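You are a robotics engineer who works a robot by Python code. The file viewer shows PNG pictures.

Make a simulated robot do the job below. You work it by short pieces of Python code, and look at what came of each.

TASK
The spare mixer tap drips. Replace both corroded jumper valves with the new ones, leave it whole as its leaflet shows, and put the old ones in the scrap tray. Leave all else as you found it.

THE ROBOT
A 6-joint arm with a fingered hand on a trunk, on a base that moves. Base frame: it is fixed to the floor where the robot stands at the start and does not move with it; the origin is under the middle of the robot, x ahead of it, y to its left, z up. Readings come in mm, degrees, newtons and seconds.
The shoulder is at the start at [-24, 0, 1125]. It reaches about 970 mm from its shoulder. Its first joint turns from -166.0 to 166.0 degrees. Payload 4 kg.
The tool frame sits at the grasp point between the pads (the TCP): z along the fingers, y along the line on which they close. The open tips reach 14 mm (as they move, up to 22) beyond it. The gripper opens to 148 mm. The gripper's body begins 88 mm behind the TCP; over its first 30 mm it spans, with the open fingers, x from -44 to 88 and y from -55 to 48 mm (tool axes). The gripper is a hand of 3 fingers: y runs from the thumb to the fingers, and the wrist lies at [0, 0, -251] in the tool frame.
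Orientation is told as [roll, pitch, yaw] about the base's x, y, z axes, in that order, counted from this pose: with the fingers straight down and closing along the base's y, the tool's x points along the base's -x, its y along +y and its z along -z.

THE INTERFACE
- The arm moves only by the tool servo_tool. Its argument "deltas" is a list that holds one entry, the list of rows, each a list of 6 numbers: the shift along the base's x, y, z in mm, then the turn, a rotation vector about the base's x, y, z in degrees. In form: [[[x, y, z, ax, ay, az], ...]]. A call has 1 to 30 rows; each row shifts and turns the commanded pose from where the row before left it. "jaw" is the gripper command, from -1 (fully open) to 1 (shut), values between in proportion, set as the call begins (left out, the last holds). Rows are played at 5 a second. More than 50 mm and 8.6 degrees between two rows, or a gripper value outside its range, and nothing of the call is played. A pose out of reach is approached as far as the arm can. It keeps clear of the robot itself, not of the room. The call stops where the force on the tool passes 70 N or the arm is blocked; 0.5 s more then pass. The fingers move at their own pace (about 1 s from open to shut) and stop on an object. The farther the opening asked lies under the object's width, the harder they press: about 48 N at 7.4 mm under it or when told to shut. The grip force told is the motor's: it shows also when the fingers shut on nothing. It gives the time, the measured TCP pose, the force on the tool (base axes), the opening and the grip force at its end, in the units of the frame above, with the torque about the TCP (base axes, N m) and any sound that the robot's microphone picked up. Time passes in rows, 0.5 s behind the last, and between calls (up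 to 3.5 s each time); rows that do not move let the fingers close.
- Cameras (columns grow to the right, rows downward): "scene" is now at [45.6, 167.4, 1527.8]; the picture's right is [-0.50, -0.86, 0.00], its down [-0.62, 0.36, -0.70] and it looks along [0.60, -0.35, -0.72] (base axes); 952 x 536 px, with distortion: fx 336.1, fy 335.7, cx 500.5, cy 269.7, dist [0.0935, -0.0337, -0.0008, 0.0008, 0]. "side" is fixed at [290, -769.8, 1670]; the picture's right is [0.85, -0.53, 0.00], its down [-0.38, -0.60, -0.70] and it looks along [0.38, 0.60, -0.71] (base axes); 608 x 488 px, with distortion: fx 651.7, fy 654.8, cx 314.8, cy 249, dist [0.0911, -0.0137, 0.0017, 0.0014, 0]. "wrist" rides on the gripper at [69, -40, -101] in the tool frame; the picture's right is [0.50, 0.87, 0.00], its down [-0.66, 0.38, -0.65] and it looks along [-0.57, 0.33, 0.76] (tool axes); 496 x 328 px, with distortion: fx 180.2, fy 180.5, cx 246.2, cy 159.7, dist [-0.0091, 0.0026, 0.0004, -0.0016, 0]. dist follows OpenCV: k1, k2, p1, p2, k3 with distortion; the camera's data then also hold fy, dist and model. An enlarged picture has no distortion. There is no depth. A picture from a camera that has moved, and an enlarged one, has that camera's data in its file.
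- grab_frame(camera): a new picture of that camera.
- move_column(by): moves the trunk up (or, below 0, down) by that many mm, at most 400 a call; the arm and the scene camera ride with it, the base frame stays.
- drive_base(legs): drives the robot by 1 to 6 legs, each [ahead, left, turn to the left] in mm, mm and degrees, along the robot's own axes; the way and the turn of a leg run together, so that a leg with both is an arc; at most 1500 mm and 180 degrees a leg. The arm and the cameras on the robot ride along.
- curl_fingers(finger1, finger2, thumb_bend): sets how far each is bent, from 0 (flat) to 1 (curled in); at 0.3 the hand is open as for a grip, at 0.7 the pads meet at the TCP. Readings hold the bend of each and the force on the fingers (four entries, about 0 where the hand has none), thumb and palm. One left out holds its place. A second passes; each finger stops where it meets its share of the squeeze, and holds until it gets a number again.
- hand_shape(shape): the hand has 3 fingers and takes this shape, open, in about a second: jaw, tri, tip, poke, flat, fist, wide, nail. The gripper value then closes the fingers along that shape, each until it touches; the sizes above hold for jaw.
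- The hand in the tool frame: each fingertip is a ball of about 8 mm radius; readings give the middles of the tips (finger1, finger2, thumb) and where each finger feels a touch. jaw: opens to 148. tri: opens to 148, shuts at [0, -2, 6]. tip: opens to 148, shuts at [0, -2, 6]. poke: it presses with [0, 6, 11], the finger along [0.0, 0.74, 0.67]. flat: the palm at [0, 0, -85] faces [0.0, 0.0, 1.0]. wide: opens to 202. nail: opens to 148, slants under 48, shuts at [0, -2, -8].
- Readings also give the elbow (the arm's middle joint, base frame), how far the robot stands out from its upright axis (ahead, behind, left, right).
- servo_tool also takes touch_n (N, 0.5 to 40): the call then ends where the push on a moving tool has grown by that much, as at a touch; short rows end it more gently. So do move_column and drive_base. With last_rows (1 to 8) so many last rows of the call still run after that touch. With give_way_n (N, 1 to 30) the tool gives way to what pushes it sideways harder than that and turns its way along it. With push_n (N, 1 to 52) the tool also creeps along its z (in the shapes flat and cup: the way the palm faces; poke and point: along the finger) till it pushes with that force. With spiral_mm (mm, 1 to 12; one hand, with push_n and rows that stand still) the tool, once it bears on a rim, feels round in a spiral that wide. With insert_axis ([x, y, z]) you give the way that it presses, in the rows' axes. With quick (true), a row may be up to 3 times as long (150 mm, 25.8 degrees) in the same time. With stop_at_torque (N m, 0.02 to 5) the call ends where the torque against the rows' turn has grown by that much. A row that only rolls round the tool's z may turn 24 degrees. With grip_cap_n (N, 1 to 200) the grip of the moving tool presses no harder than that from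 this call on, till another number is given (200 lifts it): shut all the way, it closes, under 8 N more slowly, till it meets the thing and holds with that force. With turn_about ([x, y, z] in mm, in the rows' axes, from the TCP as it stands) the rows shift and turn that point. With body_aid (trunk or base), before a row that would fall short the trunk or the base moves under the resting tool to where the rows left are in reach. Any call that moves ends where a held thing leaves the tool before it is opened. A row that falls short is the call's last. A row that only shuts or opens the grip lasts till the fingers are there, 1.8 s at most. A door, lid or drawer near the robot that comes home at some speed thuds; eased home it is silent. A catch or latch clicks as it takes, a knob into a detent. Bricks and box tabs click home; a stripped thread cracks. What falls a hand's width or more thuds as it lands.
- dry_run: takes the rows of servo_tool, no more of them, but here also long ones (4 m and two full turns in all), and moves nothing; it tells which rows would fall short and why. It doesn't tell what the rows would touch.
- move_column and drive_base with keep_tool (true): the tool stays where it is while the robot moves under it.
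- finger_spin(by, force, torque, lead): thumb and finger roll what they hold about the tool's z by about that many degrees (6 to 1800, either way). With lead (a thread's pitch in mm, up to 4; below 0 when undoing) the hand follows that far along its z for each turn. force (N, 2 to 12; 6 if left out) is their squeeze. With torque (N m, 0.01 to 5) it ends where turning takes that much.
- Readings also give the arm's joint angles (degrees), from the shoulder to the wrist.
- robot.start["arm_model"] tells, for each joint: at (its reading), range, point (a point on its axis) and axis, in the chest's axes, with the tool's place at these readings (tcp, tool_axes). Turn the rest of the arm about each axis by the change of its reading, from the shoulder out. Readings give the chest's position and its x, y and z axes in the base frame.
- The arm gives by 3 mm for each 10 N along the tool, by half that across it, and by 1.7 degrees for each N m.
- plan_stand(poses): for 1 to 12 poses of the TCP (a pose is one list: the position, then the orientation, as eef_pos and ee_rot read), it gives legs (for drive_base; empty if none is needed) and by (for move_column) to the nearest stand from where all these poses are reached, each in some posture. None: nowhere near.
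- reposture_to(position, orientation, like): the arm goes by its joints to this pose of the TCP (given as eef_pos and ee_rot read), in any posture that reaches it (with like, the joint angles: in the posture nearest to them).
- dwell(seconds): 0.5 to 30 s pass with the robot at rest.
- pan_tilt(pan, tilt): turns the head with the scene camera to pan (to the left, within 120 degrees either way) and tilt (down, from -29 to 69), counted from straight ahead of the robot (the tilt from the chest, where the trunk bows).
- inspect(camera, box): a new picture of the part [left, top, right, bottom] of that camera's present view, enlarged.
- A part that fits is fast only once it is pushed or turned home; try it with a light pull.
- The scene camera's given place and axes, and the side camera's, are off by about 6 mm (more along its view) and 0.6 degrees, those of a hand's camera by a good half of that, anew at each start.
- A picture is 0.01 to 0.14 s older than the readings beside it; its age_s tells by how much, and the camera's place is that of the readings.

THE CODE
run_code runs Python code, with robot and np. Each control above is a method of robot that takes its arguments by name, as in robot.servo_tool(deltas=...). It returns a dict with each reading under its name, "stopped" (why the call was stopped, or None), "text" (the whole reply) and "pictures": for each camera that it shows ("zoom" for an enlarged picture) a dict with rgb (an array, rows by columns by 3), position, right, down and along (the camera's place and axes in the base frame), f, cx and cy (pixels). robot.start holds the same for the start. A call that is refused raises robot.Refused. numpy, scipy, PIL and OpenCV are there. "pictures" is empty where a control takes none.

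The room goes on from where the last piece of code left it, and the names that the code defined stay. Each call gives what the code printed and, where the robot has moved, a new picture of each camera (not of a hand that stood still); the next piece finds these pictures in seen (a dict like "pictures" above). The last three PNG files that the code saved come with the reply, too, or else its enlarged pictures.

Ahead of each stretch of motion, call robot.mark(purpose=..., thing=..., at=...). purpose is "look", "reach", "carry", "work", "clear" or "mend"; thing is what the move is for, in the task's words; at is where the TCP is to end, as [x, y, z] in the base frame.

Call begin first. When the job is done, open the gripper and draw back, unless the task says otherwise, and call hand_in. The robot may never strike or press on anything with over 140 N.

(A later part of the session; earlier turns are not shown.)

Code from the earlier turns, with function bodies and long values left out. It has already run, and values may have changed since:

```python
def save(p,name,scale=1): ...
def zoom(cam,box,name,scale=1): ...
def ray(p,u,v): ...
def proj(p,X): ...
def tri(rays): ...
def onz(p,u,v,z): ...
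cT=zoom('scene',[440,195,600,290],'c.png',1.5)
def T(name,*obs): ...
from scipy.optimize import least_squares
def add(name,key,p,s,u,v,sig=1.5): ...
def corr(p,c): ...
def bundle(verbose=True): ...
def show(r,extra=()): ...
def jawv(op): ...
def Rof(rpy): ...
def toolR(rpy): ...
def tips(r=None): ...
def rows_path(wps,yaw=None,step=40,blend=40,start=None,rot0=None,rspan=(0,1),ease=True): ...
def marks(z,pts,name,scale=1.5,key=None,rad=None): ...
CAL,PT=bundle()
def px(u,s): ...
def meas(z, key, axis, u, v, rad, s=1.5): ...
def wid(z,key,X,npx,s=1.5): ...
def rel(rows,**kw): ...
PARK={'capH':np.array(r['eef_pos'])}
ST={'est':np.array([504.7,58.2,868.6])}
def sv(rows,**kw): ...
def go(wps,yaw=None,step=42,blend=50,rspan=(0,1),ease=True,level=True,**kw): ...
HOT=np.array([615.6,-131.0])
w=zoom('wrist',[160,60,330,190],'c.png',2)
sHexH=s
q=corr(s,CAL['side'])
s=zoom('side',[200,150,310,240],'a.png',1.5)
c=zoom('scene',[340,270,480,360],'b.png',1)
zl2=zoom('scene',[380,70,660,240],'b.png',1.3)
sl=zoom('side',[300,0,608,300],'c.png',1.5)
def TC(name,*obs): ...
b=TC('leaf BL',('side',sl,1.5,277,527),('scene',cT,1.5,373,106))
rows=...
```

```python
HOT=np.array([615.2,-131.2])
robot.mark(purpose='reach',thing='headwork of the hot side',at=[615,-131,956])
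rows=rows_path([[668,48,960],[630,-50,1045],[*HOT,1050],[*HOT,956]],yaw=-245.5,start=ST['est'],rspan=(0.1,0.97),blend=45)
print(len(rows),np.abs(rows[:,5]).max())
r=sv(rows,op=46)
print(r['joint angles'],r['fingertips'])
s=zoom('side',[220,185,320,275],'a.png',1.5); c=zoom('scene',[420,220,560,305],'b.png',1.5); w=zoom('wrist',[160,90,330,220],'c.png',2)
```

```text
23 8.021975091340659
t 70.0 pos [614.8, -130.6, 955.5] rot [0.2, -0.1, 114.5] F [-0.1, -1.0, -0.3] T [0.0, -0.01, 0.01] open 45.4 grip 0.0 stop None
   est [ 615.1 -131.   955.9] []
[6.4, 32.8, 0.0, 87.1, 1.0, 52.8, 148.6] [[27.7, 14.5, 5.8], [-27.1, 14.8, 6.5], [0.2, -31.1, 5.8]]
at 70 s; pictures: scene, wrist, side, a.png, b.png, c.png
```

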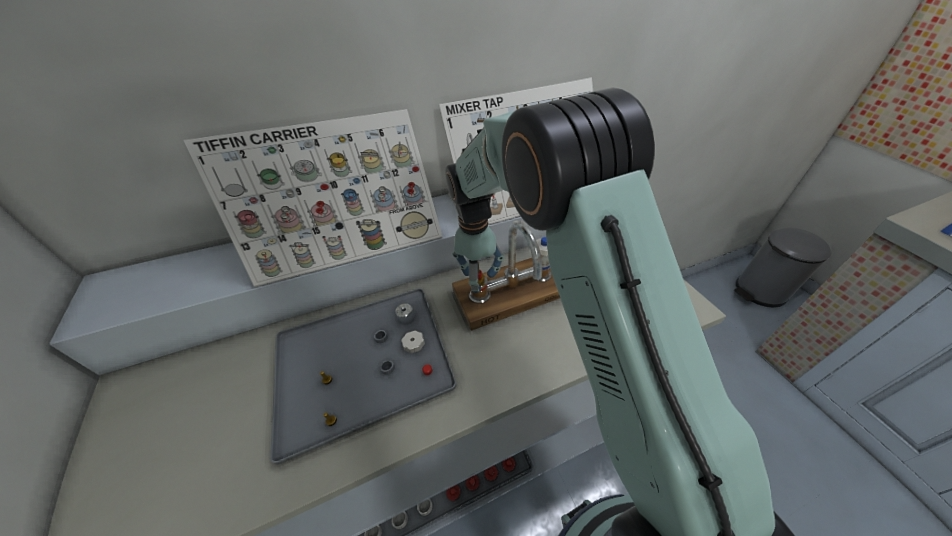

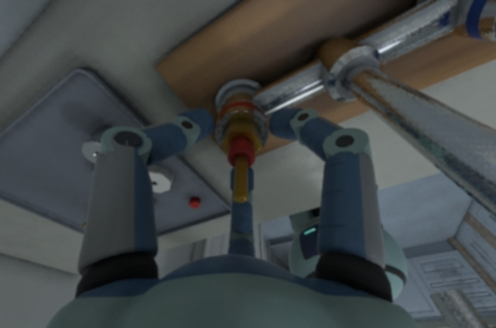

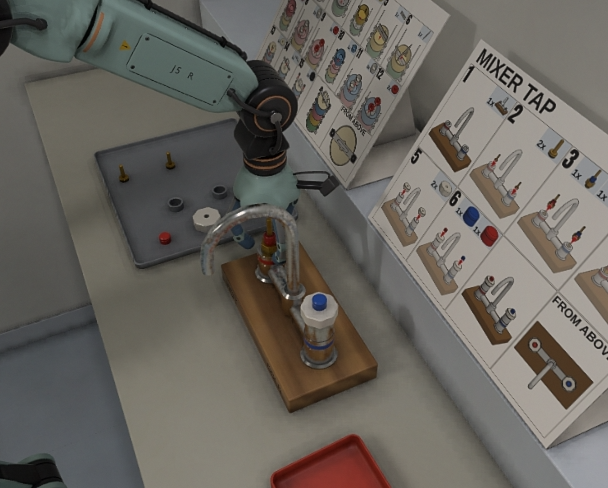

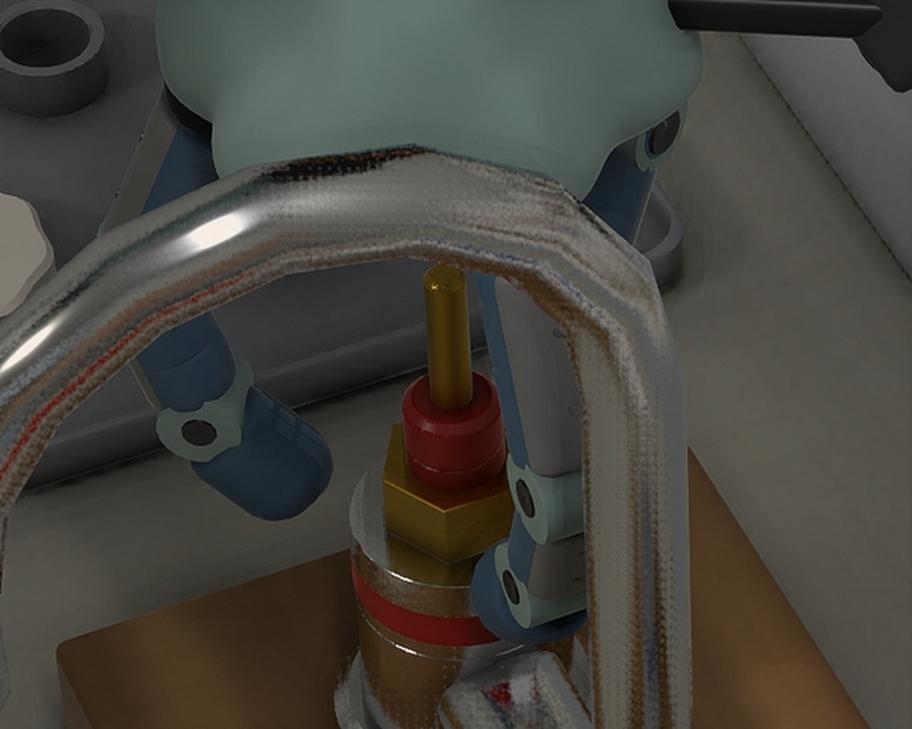

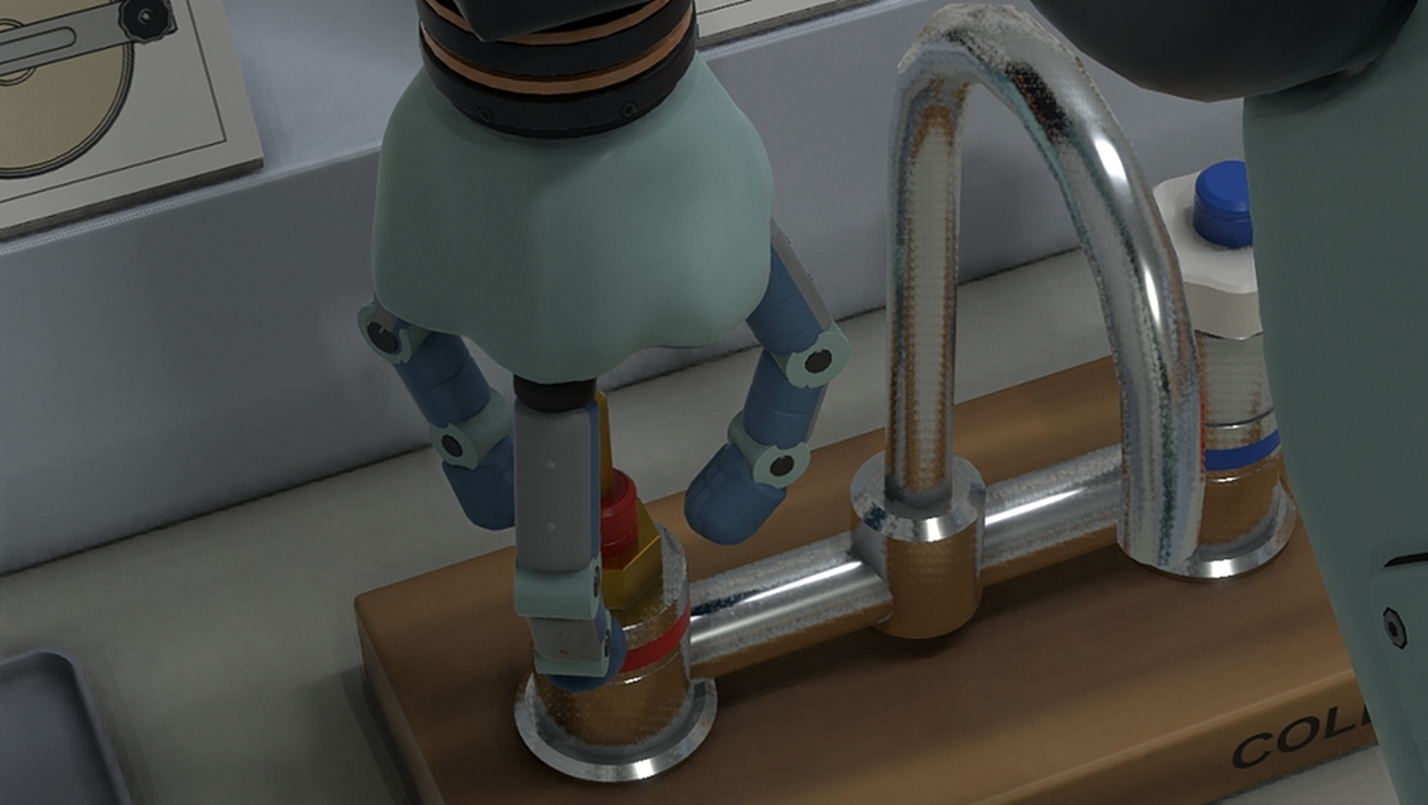

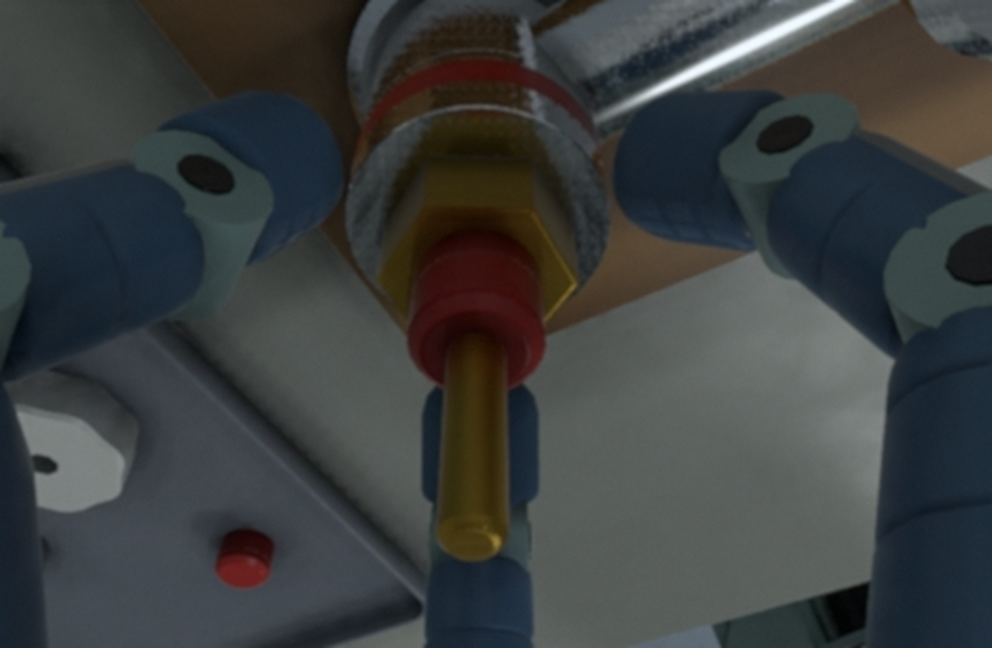

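```python
wHexH=w
robot.mark(purpose='work',thing='headwork of the hot side',at=[615,-131,962])
r=sv([[0,0,0]],jaw=1,grip_cap_n=45)
print(r['fingertips'],r['finger forces'])
for i in range(4):
    r=sv([[0,0,0,0,0,1.5]]*2,stop_at_torque=1.0)
    print(r['fingertips'],r['finger forces'])
    if r['stopped'] or (i>0 and abs(r['ft_torque'][2])<0.06): break
s=zoom('side',[220,185,320,275],'a.png',1.5); w=zoom('wrist',[160,90,330,220],'c.png',2)
```

```text
t 71.5 pos [615.1, -130.6, 955.6] rot [0.2, -0.1, 114.5] F [1.2, -0.6, 0.9] T [0.01, 0.02, -0.04] open 21.3 grip 8.8 stop None
   est [ 615.1 -130.9  955.8] ['mean force: [-0.02, 0.11, 0.35]', 'touch: [[11.5, 6.6, 5.6], [-10.9, 7.6, 6.3], [0.3, -12.5, 6.2]]']
[[15.6, 10.3, 6.2], [-15.9, 9.0, 5.5], [-0.1, -19.6, 5.9]] [5.7, 6.2, 0.1, 0.1, 7.4, 0.1]
t 72.4 pos [615.5, -131.7, 954.9] rot [0.1, -0.1, 117.2] F [-0.1, -1.1, 1.5] T [0.02, -0.04, -0.12] open 21.0 grip 16.1 stop None
   est [ 615.2 -131.1  955.5] ['touch: [[11.1, 6.3, 5.2], [-10.2, 6.7, 6.0], [-0.3, -14.6, 6.9]]']
[[14.8, 9.2, 4.6], [-15.9, 9.0, 5.5], [0.1, -18.0, 5.5]] [11.0, 12.4, 0.0, 0.1, 14.6, 0.1]
t 73.3 pos [615.6, -132.0, 954.6] rot [0.0, -0.3, 120.1] F [0.1, -0.3, 0.7] T [0.03, -0.08, -0.17] open 21.2 grip 23.8 stop None
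   est [ 615.3 -131.4  955.2] ['touch: [[10.3, 6.9, 5.1], [-12.2, 5.3, 4.8], [0.3, -14.1, 5.4]]']
[[14.8, 9.2, 4.6], [-16.3, 8.3, 5.5], [0.1, -18.0, 5.5]] [17.0, 20.4, 0.1, 0.0, 22.9, 0.0]
t 74.2 pos [615.7, -132.2, 954.5] rot [0.0, 0.1, 122.9] F [3.0, -1.3, 0.7] T [0.09, -0.06, -0.3] open 21.2 grip 29.8 stop None
   est [ 615.4 -131.6  955. ] ['touch: [[9.8, 7.4, 4.8], [-12.8, 5.4, 4.4], [-0.6, -14.0, 6.5]]']
[[14.1, 10.4, 6.0], [-16.7, 7.4, 5.5], [0.1, -18.0, 5.5]] [23.6, 26.4, 0.0, 0.1, 32.1, 0.0]
t 75.1 pos [615.6, -132.0, 954.4] rot [-0.3, -0.1, 126.0] F [1.8, -3.5, -0.4] T [0.02, -0.03, -0.33] open 21.1 grip 37.1 stop None
   est [ 615.5 -131.7  954.8] ['touch: [[10.9, 6.4, 4.6], [-11.9, 6.4, 5.9], [-1.2, -12.9, 5.7]]']
[[14.1, 10.4, 6.0], [-16.0, 7.6, 4.6], [0.2, -17.4, 4.8]] [31.3, 32.4, 0.1, 0.0, 36.3, 0.0]
at 75 s; pictures: scene, wrist, side, a.png, c.png
```

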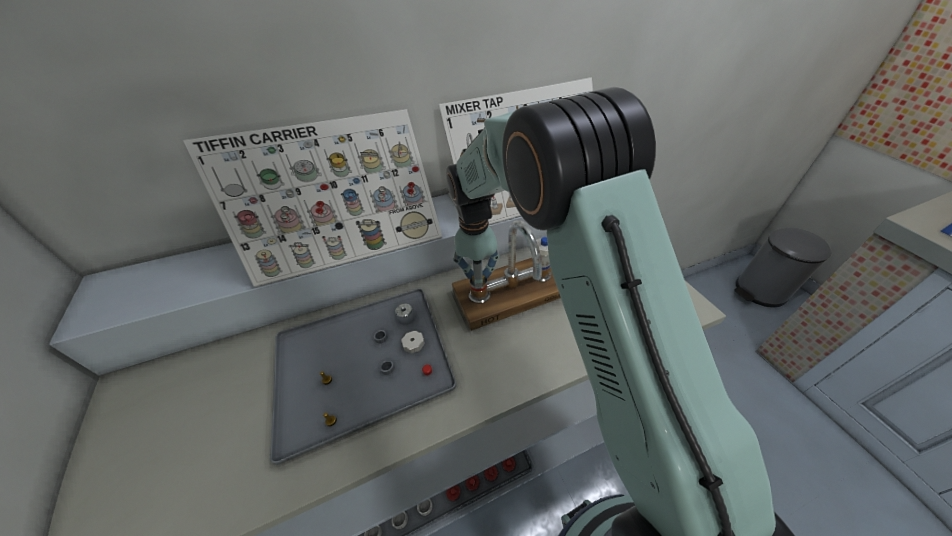

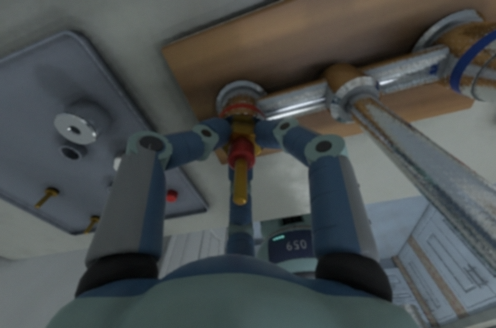

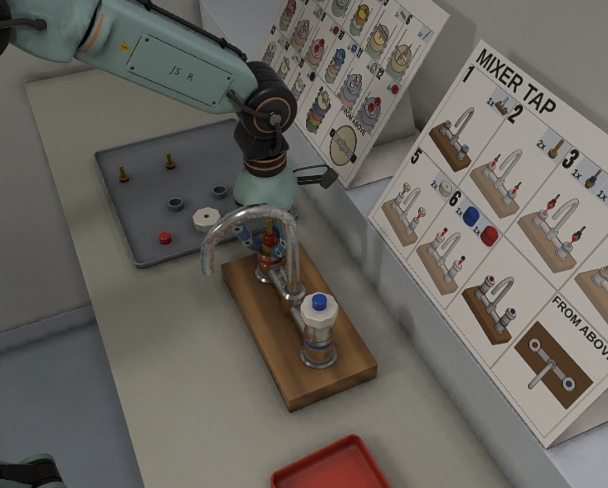

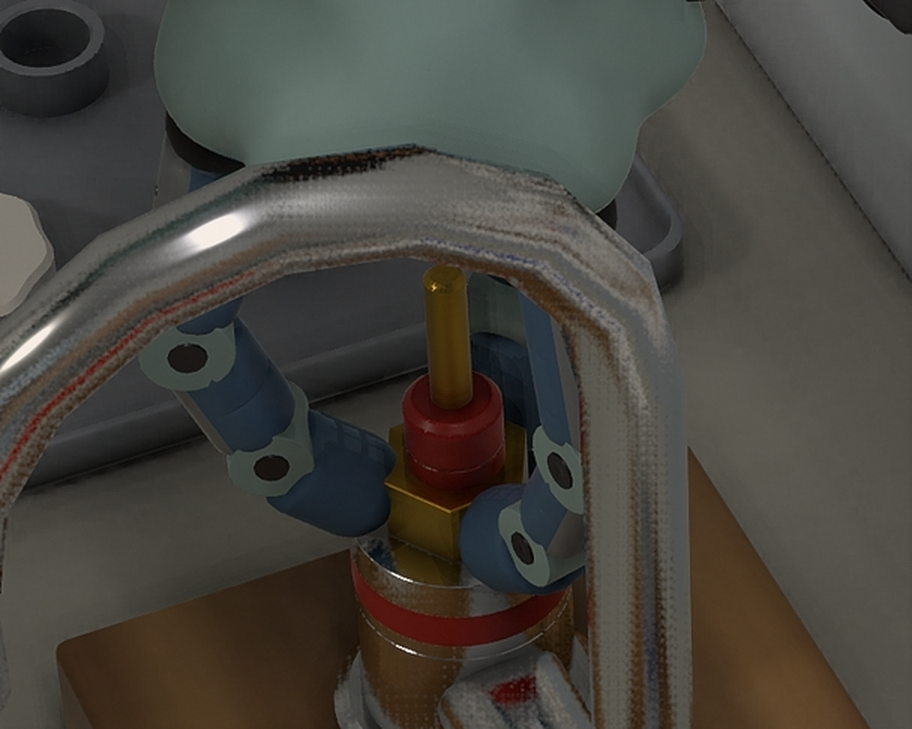

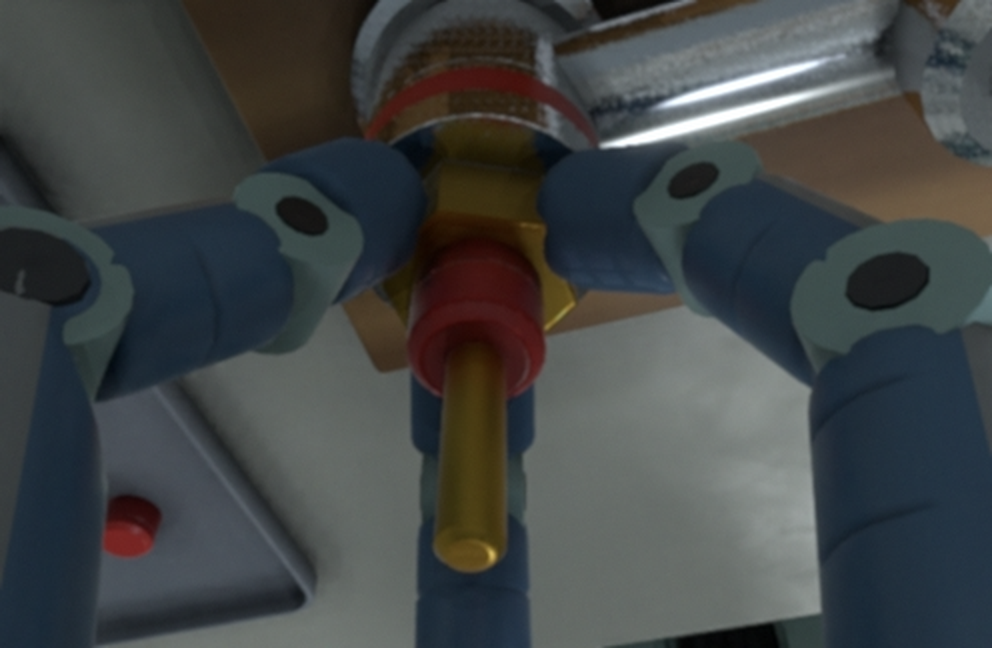

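```python
turned=12
for d in (8,16):
    r=sv([[0,0,d/2/360*1.5,0,0,d/2]]*2,stop_at_torque=0.8); turned+=d
    print(r['fingertips'],r['finger forces'])
    if r['stopped']: break
s=zoom('side',[220,185,320,275],'a.png',1.5); w=zoom('wrist',[160,90,330,220],'c.png',2)
```

```text
t 76.0 pos [612.8, -130.1, 954.0] rot [0.1, -0.1, 134.4] F [-6.3, 4.9, -0.4] T [0.03, -0.09, 0.0] open 20.9 grip 44.6 stop None
   est [ 614.7 -131.3  954.6] ['touch: [[14.5, 3.5, 4.6], [-7.3, 8.4, 4.8], [1.7, -13.0, 6.6]]']
[[19.2, 5.3, 5.2], [-9.9, 13.1, 4.4], [0.2, -17.4, 4.8]] [44.1, 33.2, 0.0, 0.0, 47.1, 0.0]
t 76.9 pos [611.7, -130.2, 952.3] rot [0.4, -0.7, 150.4] F [-6.9, -0.6, -0.6] T [-0.04, 0.27, -0.08] open 13.4 grip 45.0 stop None
   est [ 613.8 -130.9  954. ] ['touch: [[21.0, -11.0, 0.1], [14.0, 14.9, 0.6], [3.8, -7.9, 4.7]]']
[[24.4, -14.6, 0.8], [12.8, 17.7, -4.7], [-0.7, -8.7, 3.0]] [62.6, 69.0, 0.1, 0.0, 76.0, 0.0]
at 77 s; pictures: scene, wrist, side, a.png, c.png
```

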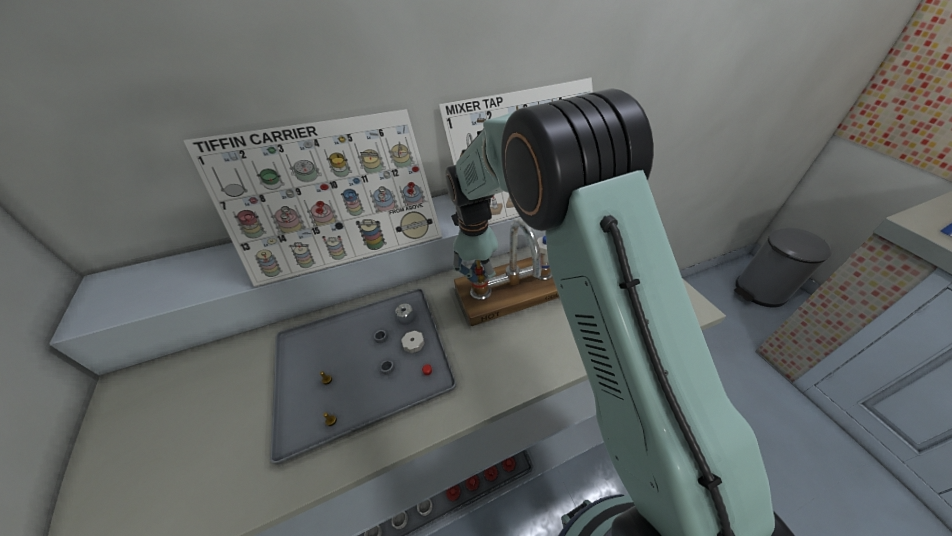

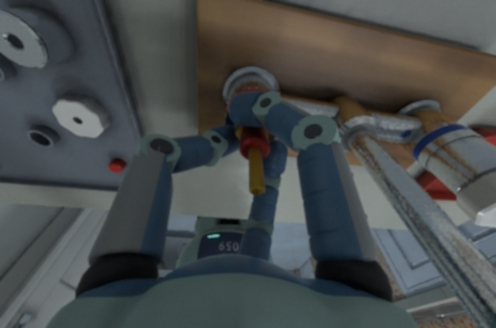

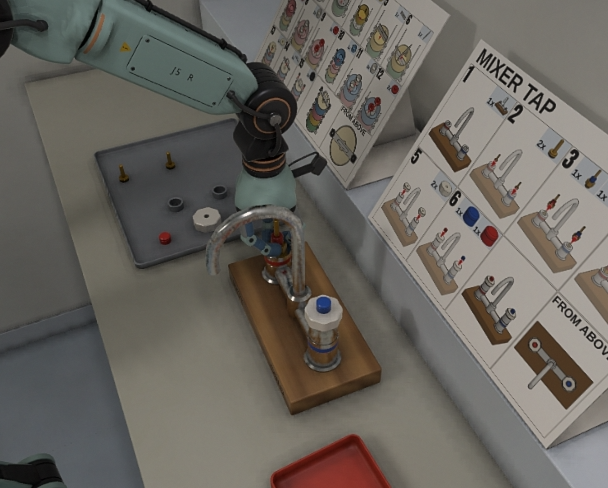

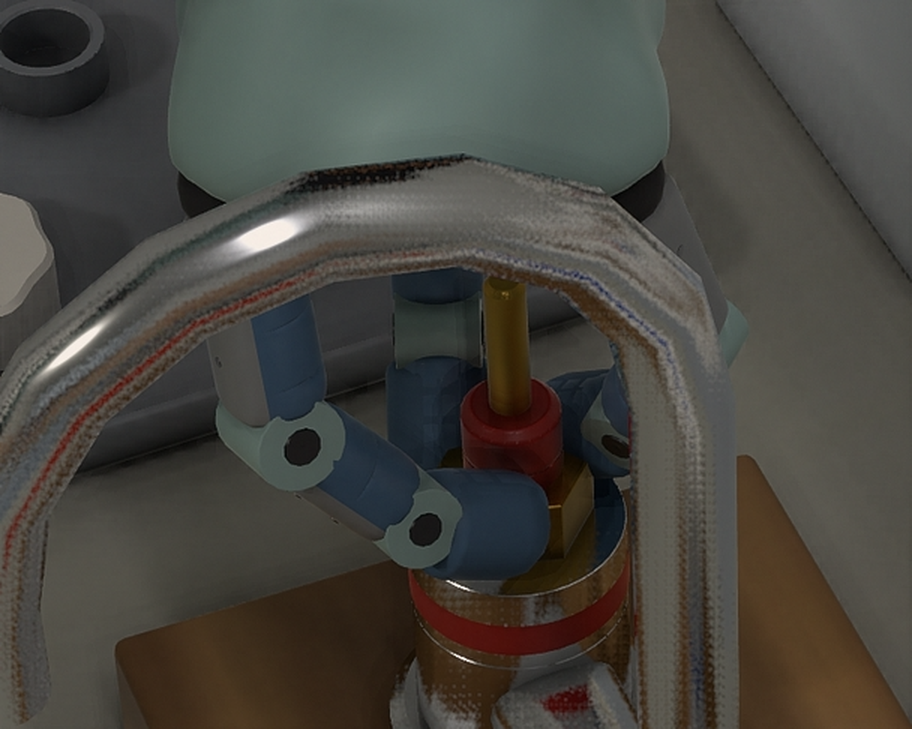

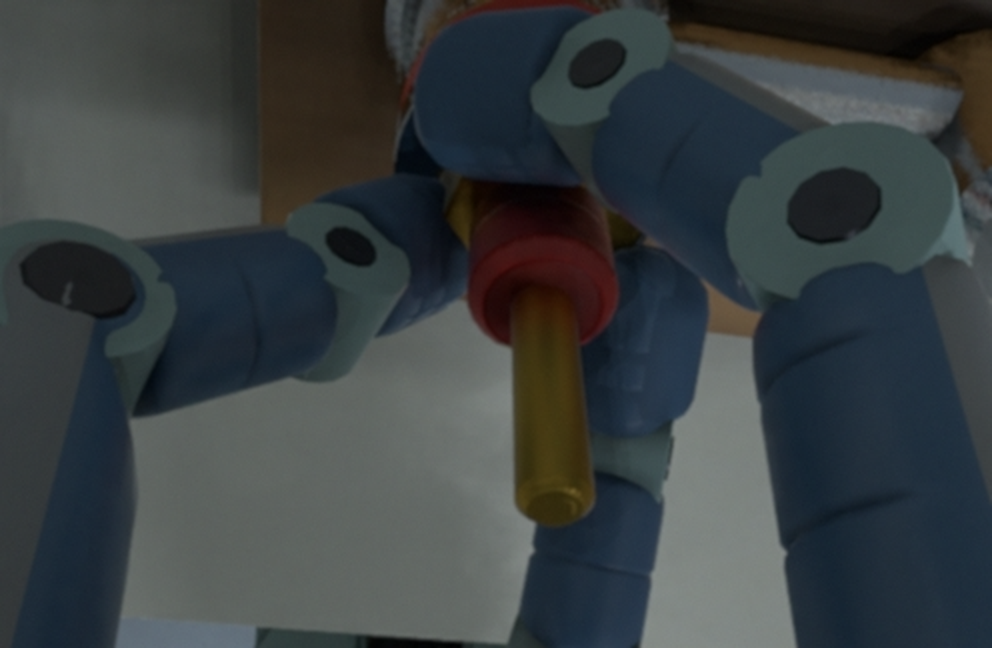

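```python
robot.mark(purpose='mend',thing='headwork of the hot side',at=[615,-131,956])
r=sv([[0,0,0]]*4,jaw=1,grip_cap_n=12)
print(r['fingertips'],r['finger forces'])
s=zoom('side',[220,185,320,275],'a.png',1.5); w=zoom('wrist',[160,90,330,220],'c.png',2)
```

```text
t 78.2 pos [615.6, -131.2, 955.2] rot [0.3, -0.2, 150.6] F [-3.6, 2.0, 2.2] T [-0.1, 0.08, 0.01] open 8.0 grip 12.4 stop None
   est [ 614.3 -131.   954.3] ['mean force: [-4.91, 1.16, 0.28]', 'touch: [[21.2, -8.8, 3.8], [11.0, 15.3, 2.9], [4.2, -8.4, 4.6]]']
[[25.0, -12.1, 4.7], [10.2, 18.3, -1.8], [-0.8, -9.4, 4.8]] [20.9, 20.6, 0.0, 0.0, 25.7, 0.0]
at 78 s; pictures: scene, wrist, side, a.png, c.png
```

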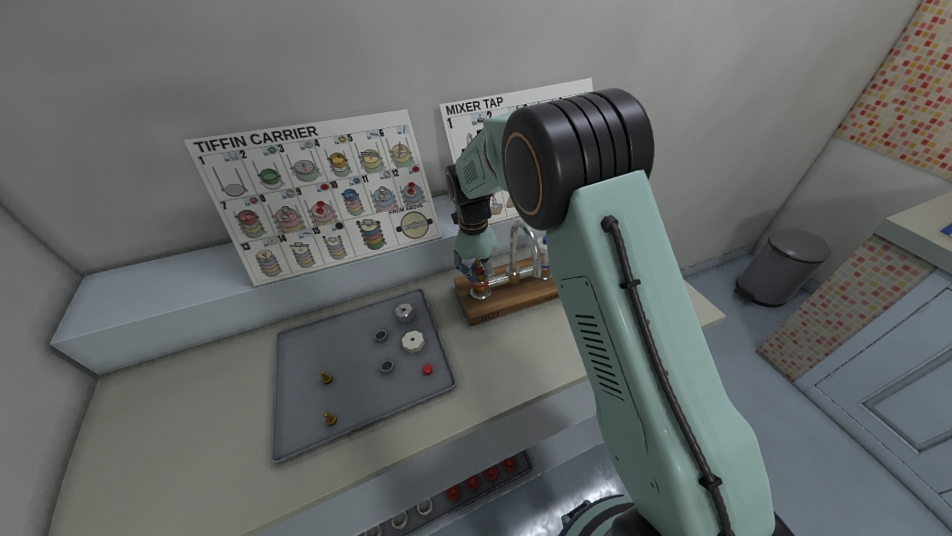

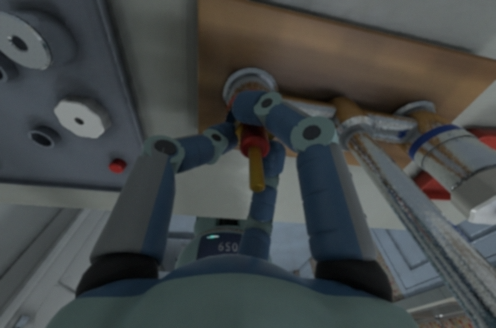

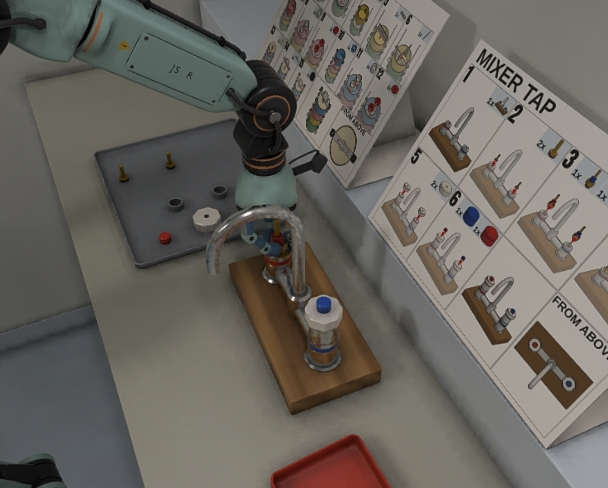

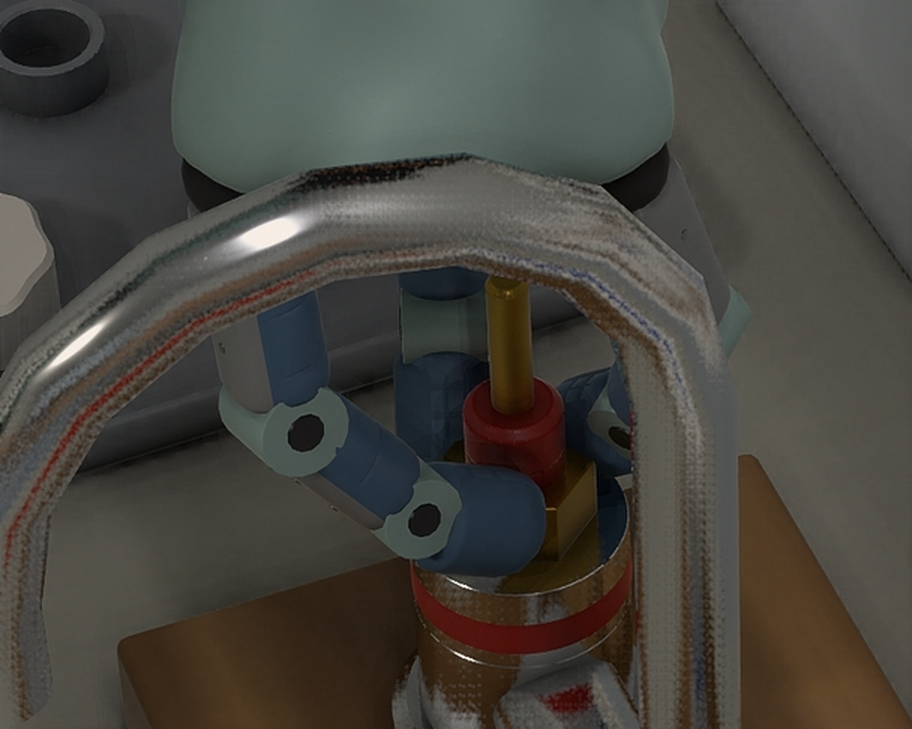

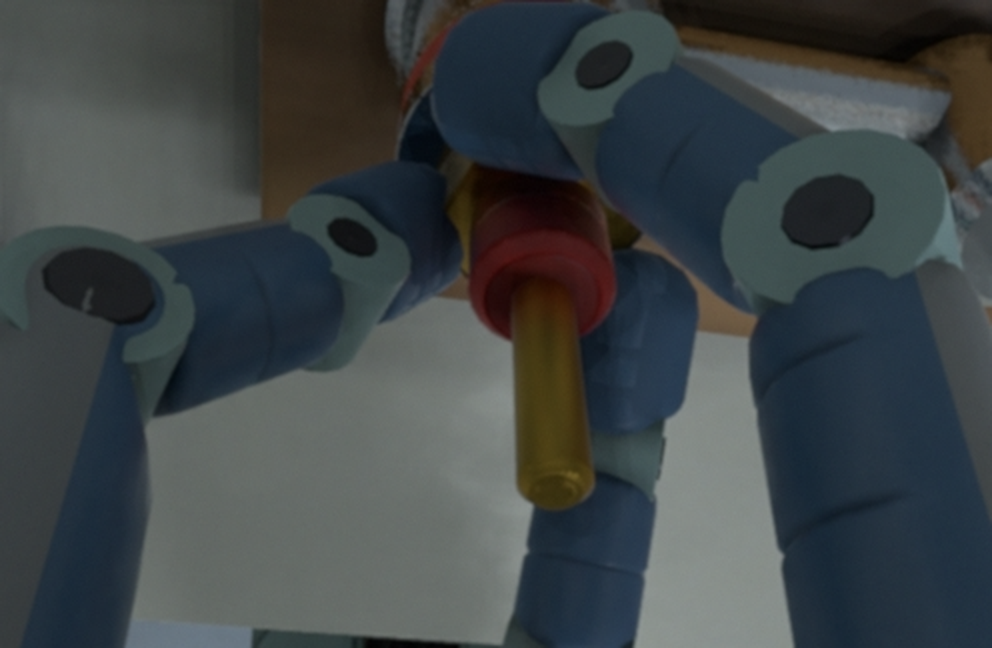

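```python
r=sv([[3.5,-2.6,0.3],[3.5,-2.6,0.3],[2.5,-2.0,0.2],[0,0,0],[0,0,0]],op=44)
print(r['fingertips'],r['finger forces'])
s=zoom('side',[220,185,320,275],'a.png',1.5); c=zoom('scene',[420,220,580,335],'b.png',1.5); w=zoom('wrist',[160,90,330,220],'c.png',2)
```

```text
t 79.7 pos [625.2, -138.8, 956.7] rot [0.0, -0.1, 150.3] F [-0.2, -0.2, 0.2] T [-0.01, 0.01, 0.02] open 45.3 grip 0.1 stop None
   est [ 624.2 -138.4  955.6] ['mean force: [-0.01, -0.27, -0.18]']
[[26.2, 13.8, 5.8], [-26.6, 15.7, 5.6], [0.4, -29.9, 5.8]] [0.1, 0.1, 0.0, 0.0, 0.0, 0.1]
at 80 s; pictures: scene, wrist, side, a.png, b.png, c.png
```

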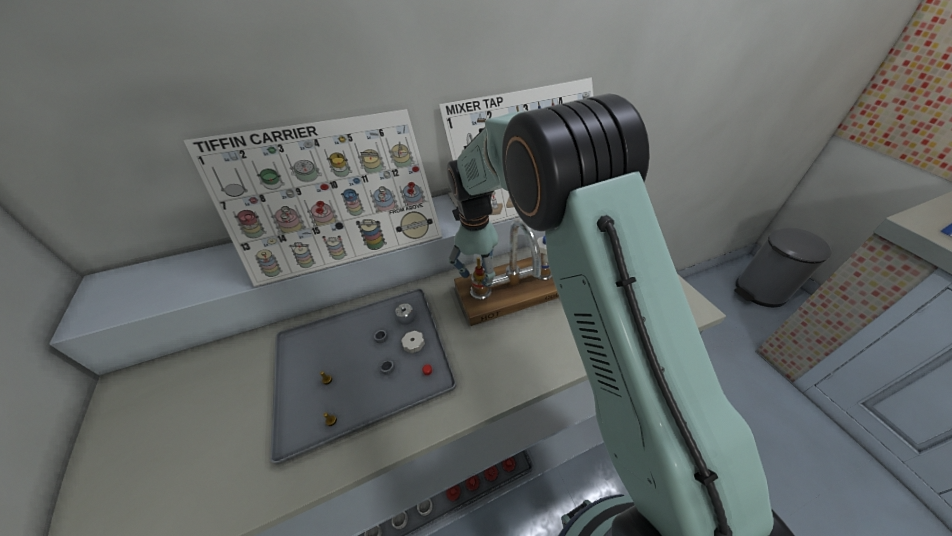

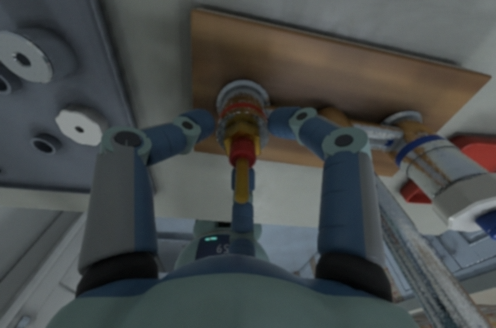

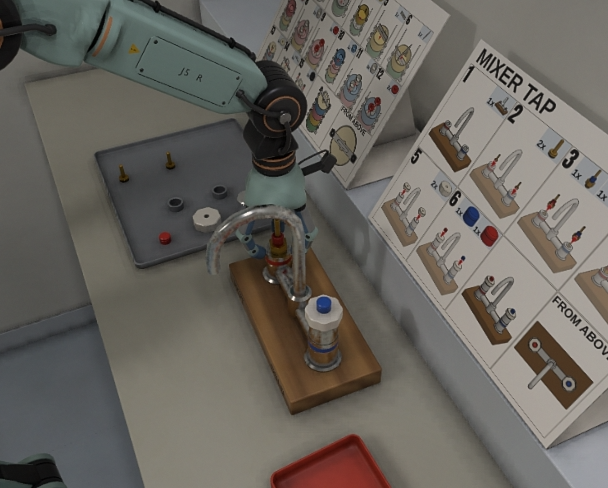

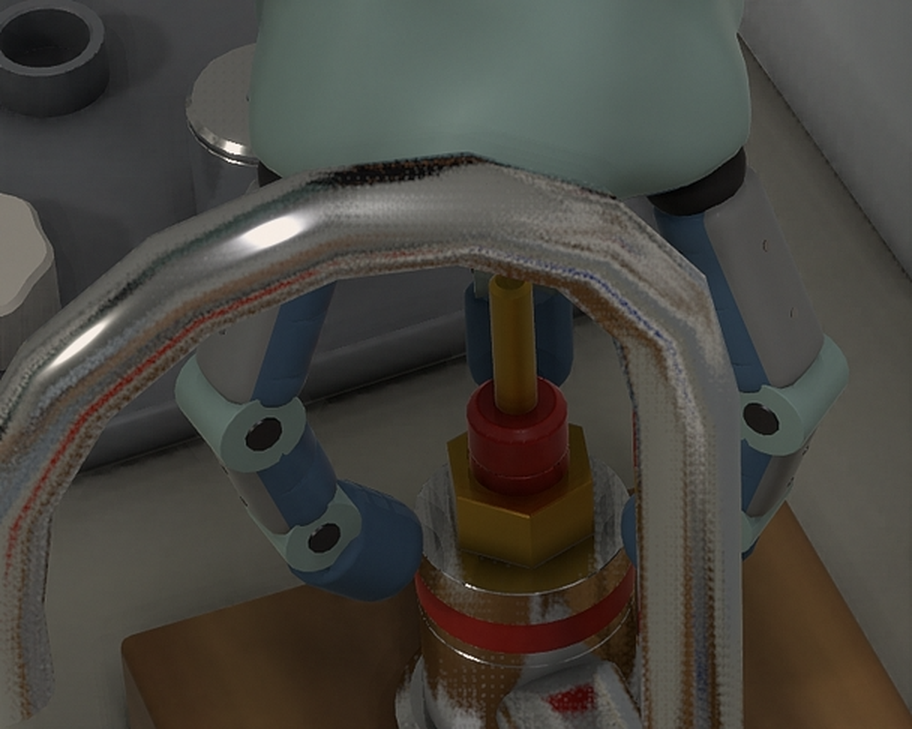

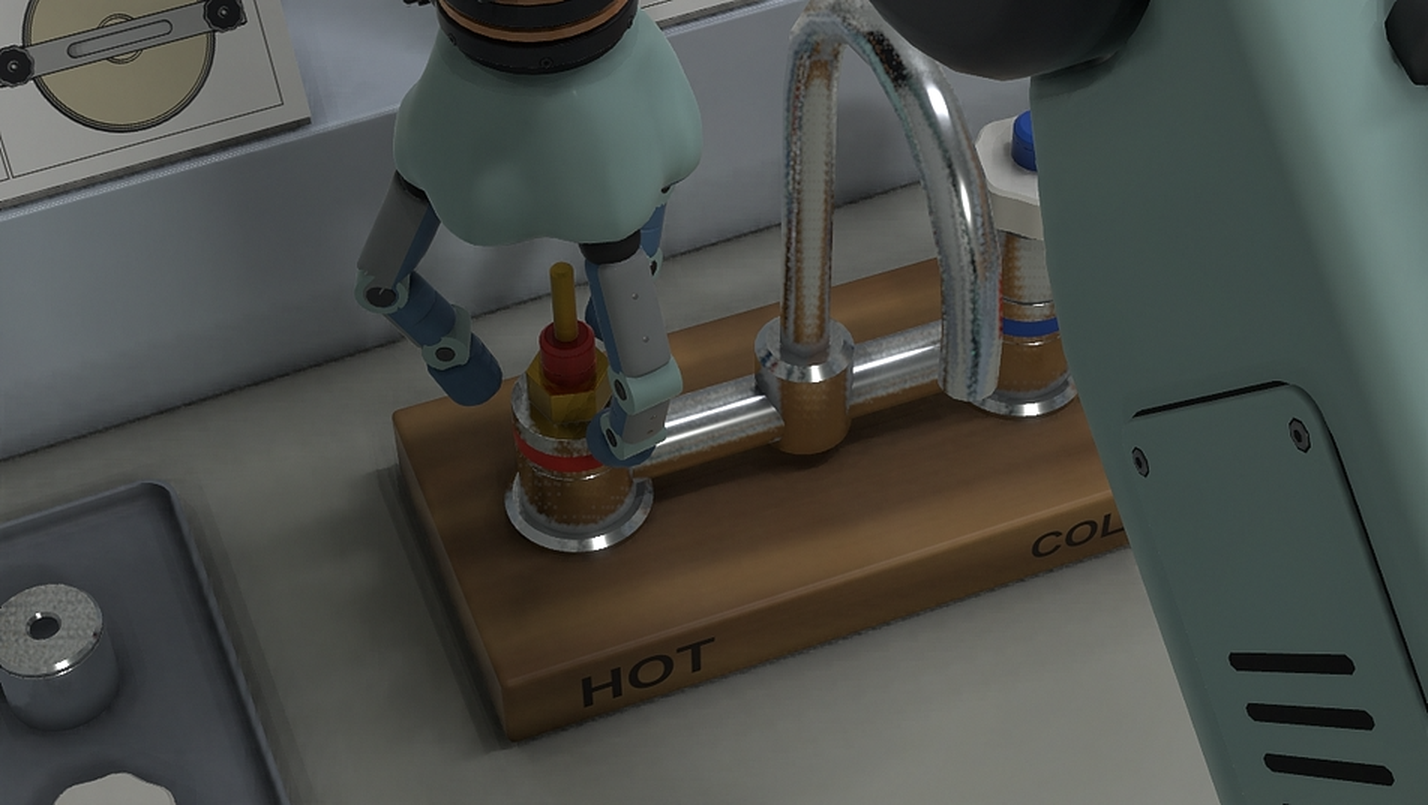

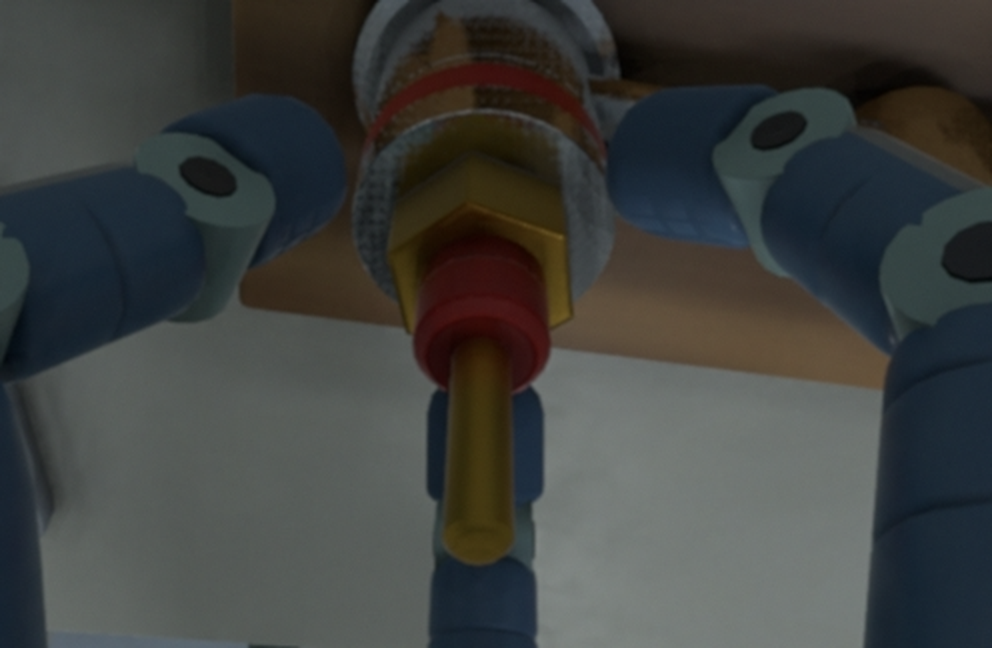

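```python
def hexang(z,pts,zz,key='side',s=1.5):
    q=corr(z,CAL[key]); X=np.array([onz(q,px(u,s),px(v,s),zz)[:2] for u,v in pts])
    def f(x):
        d=X-x[:2]; a=np.degrees(np.arctan2(d[:,1],d[:,0])); return np.r_[np.linalg.norm(d,axis=1)-14.9,((a-x[2]+30)%60-30)*0.26]
    best=min((least_squares(f,np.r_[X.mean(0),a0]) for a0 in (0,20,40)),key=lambda S:S.cost)
    print('hex centre',best.x[:2],'vertex at',best.x[2]%60,'res',best.fun.round(1)); return best.x
h0=hexang(sHexH,[(445,510),(520,488),(529,432),(384,481),(392,425)],954.5)
h1=hexang(s,[(530,518),(591,478),(582,426),(457,498),(447,444)],954.5)
HOT0=HOT.copy(); HOT=HOT0+(h1[:2]-h0[:2]); print(HOT,ST['est'])
```

```text
hex centre [ 616. -132.] vertex at 53.72589837306724 res [-0.5  0.1  0.1 -0.1  0.1 -0.3 -0.1 -0.1  0.3  0.2]
hex centre [ 625.4 -139.7] vertex at 8.700486630169939 res [ 0.2 -0.6  0.1 -0.1 -0.3 -0.2  0.4 -0.3 -0.   0.2]
[ 624.6 -138.8] [ 624.2 -138.4  955.6]
at 80 s; pictures: none, as the robot has not moved
```

```python
robot.mark(purpose='work',thing='headwork of the hot side',at=[625,-139,962])
r=sv([[0.1,-0.1,0,0,0,-7.2]]*3,op=34)
r=sv([[0,0,0]],jaw=1,grip_cap_n=18)
print(r['fingertips'],r['finger forces'])
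for d in (8,12):
    r=sv([[0,0,d/2/360*1.5,0,0,d/2]]*2,stop_at_torque=0.3)
    print(r['fingertips'],r['finger forces'])
    if r['stopped']: break
s=zoom('side',[220,185,320,275],'a.png',1.5); w=zoom('wrist',[160,90,330,220],'c.png',2)
```

```text
t 81.0 pos [625.1, -138.8, 956.8] rot [0.0, -0.1, 129.2] F [-0.1, 0.0, 0.1] T [0.0, -0.03, -0.02] open 33.3 grip 0.0 stop None
   est [ 624.7 -138.7  956. ] []
t 82.3 pos [625.4, -138.9, 954.4] rot [0.1, -0.1, 129.3] F [0.2, -1.1, -0.4] T [-0.03, 0.0, -0.02] open 21.1 grip 13.4 stop None
   est [ 624.9 -138.8  955.5] ['mean force: [0.02, -0.09, 0.32]', 'touch: [[12.1, 6.3, 5.7], [-11.5, 6.5, 6.5], [0.2, -11.3, 4.7]]']
[[15.6, 9.0, 6.9], [-16.0, 9.4, 6.3], [-0.1, -17.8, 4.6]] [12.7, 11.8, 0.0, 0.1, 11.2, 0.0]
t 83.5 pos [625.3, -138.9, 954.5] rot [0.2, 0.0, 137.1] F [0.3, 0.1, -0.5] T [0.0, -0.01, -0.01] open 21.0 grip 15.0 stop None
   est [ 625.  -138.8  955.2] ['touch: [[11.9, 6.7, 6.7], [-10.7, 7.0, 6.2], [-0.1, -12.5, 4.8]]']
[[15.6, 9.0, 6.9], [-16.0, 9.4, 6.3], [-0.1, -17.8, 4.6]] [13.2, 13.1, 0.1, 0.1, 12.3, 0.1]
t 84.3 pos [625.3, -138.7, 954.6] rot [0.2, 0.1, 148.8] F [-2.3, -0.6, 0.3] T [0.05, 0.0, 0.0] open 21.0 grip 16.0 stop None
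   est [ 625.1 -138.8  955.1] ['touch: [[12.0, 7.1, 5.7], [-10.8, 6.7, 5.6], [-0.3, -11.8, 5.0]]']
[[15.6, 9.0, 6.9], [-16.0, 9.4, 6.3], [-0.3, -16.8, 4.4]] [14.2, 14.2, 0.0, 0.0, 12.5, 0.1]
at 84 s; pictures: scene, wrist, side, a.png, c.png
```

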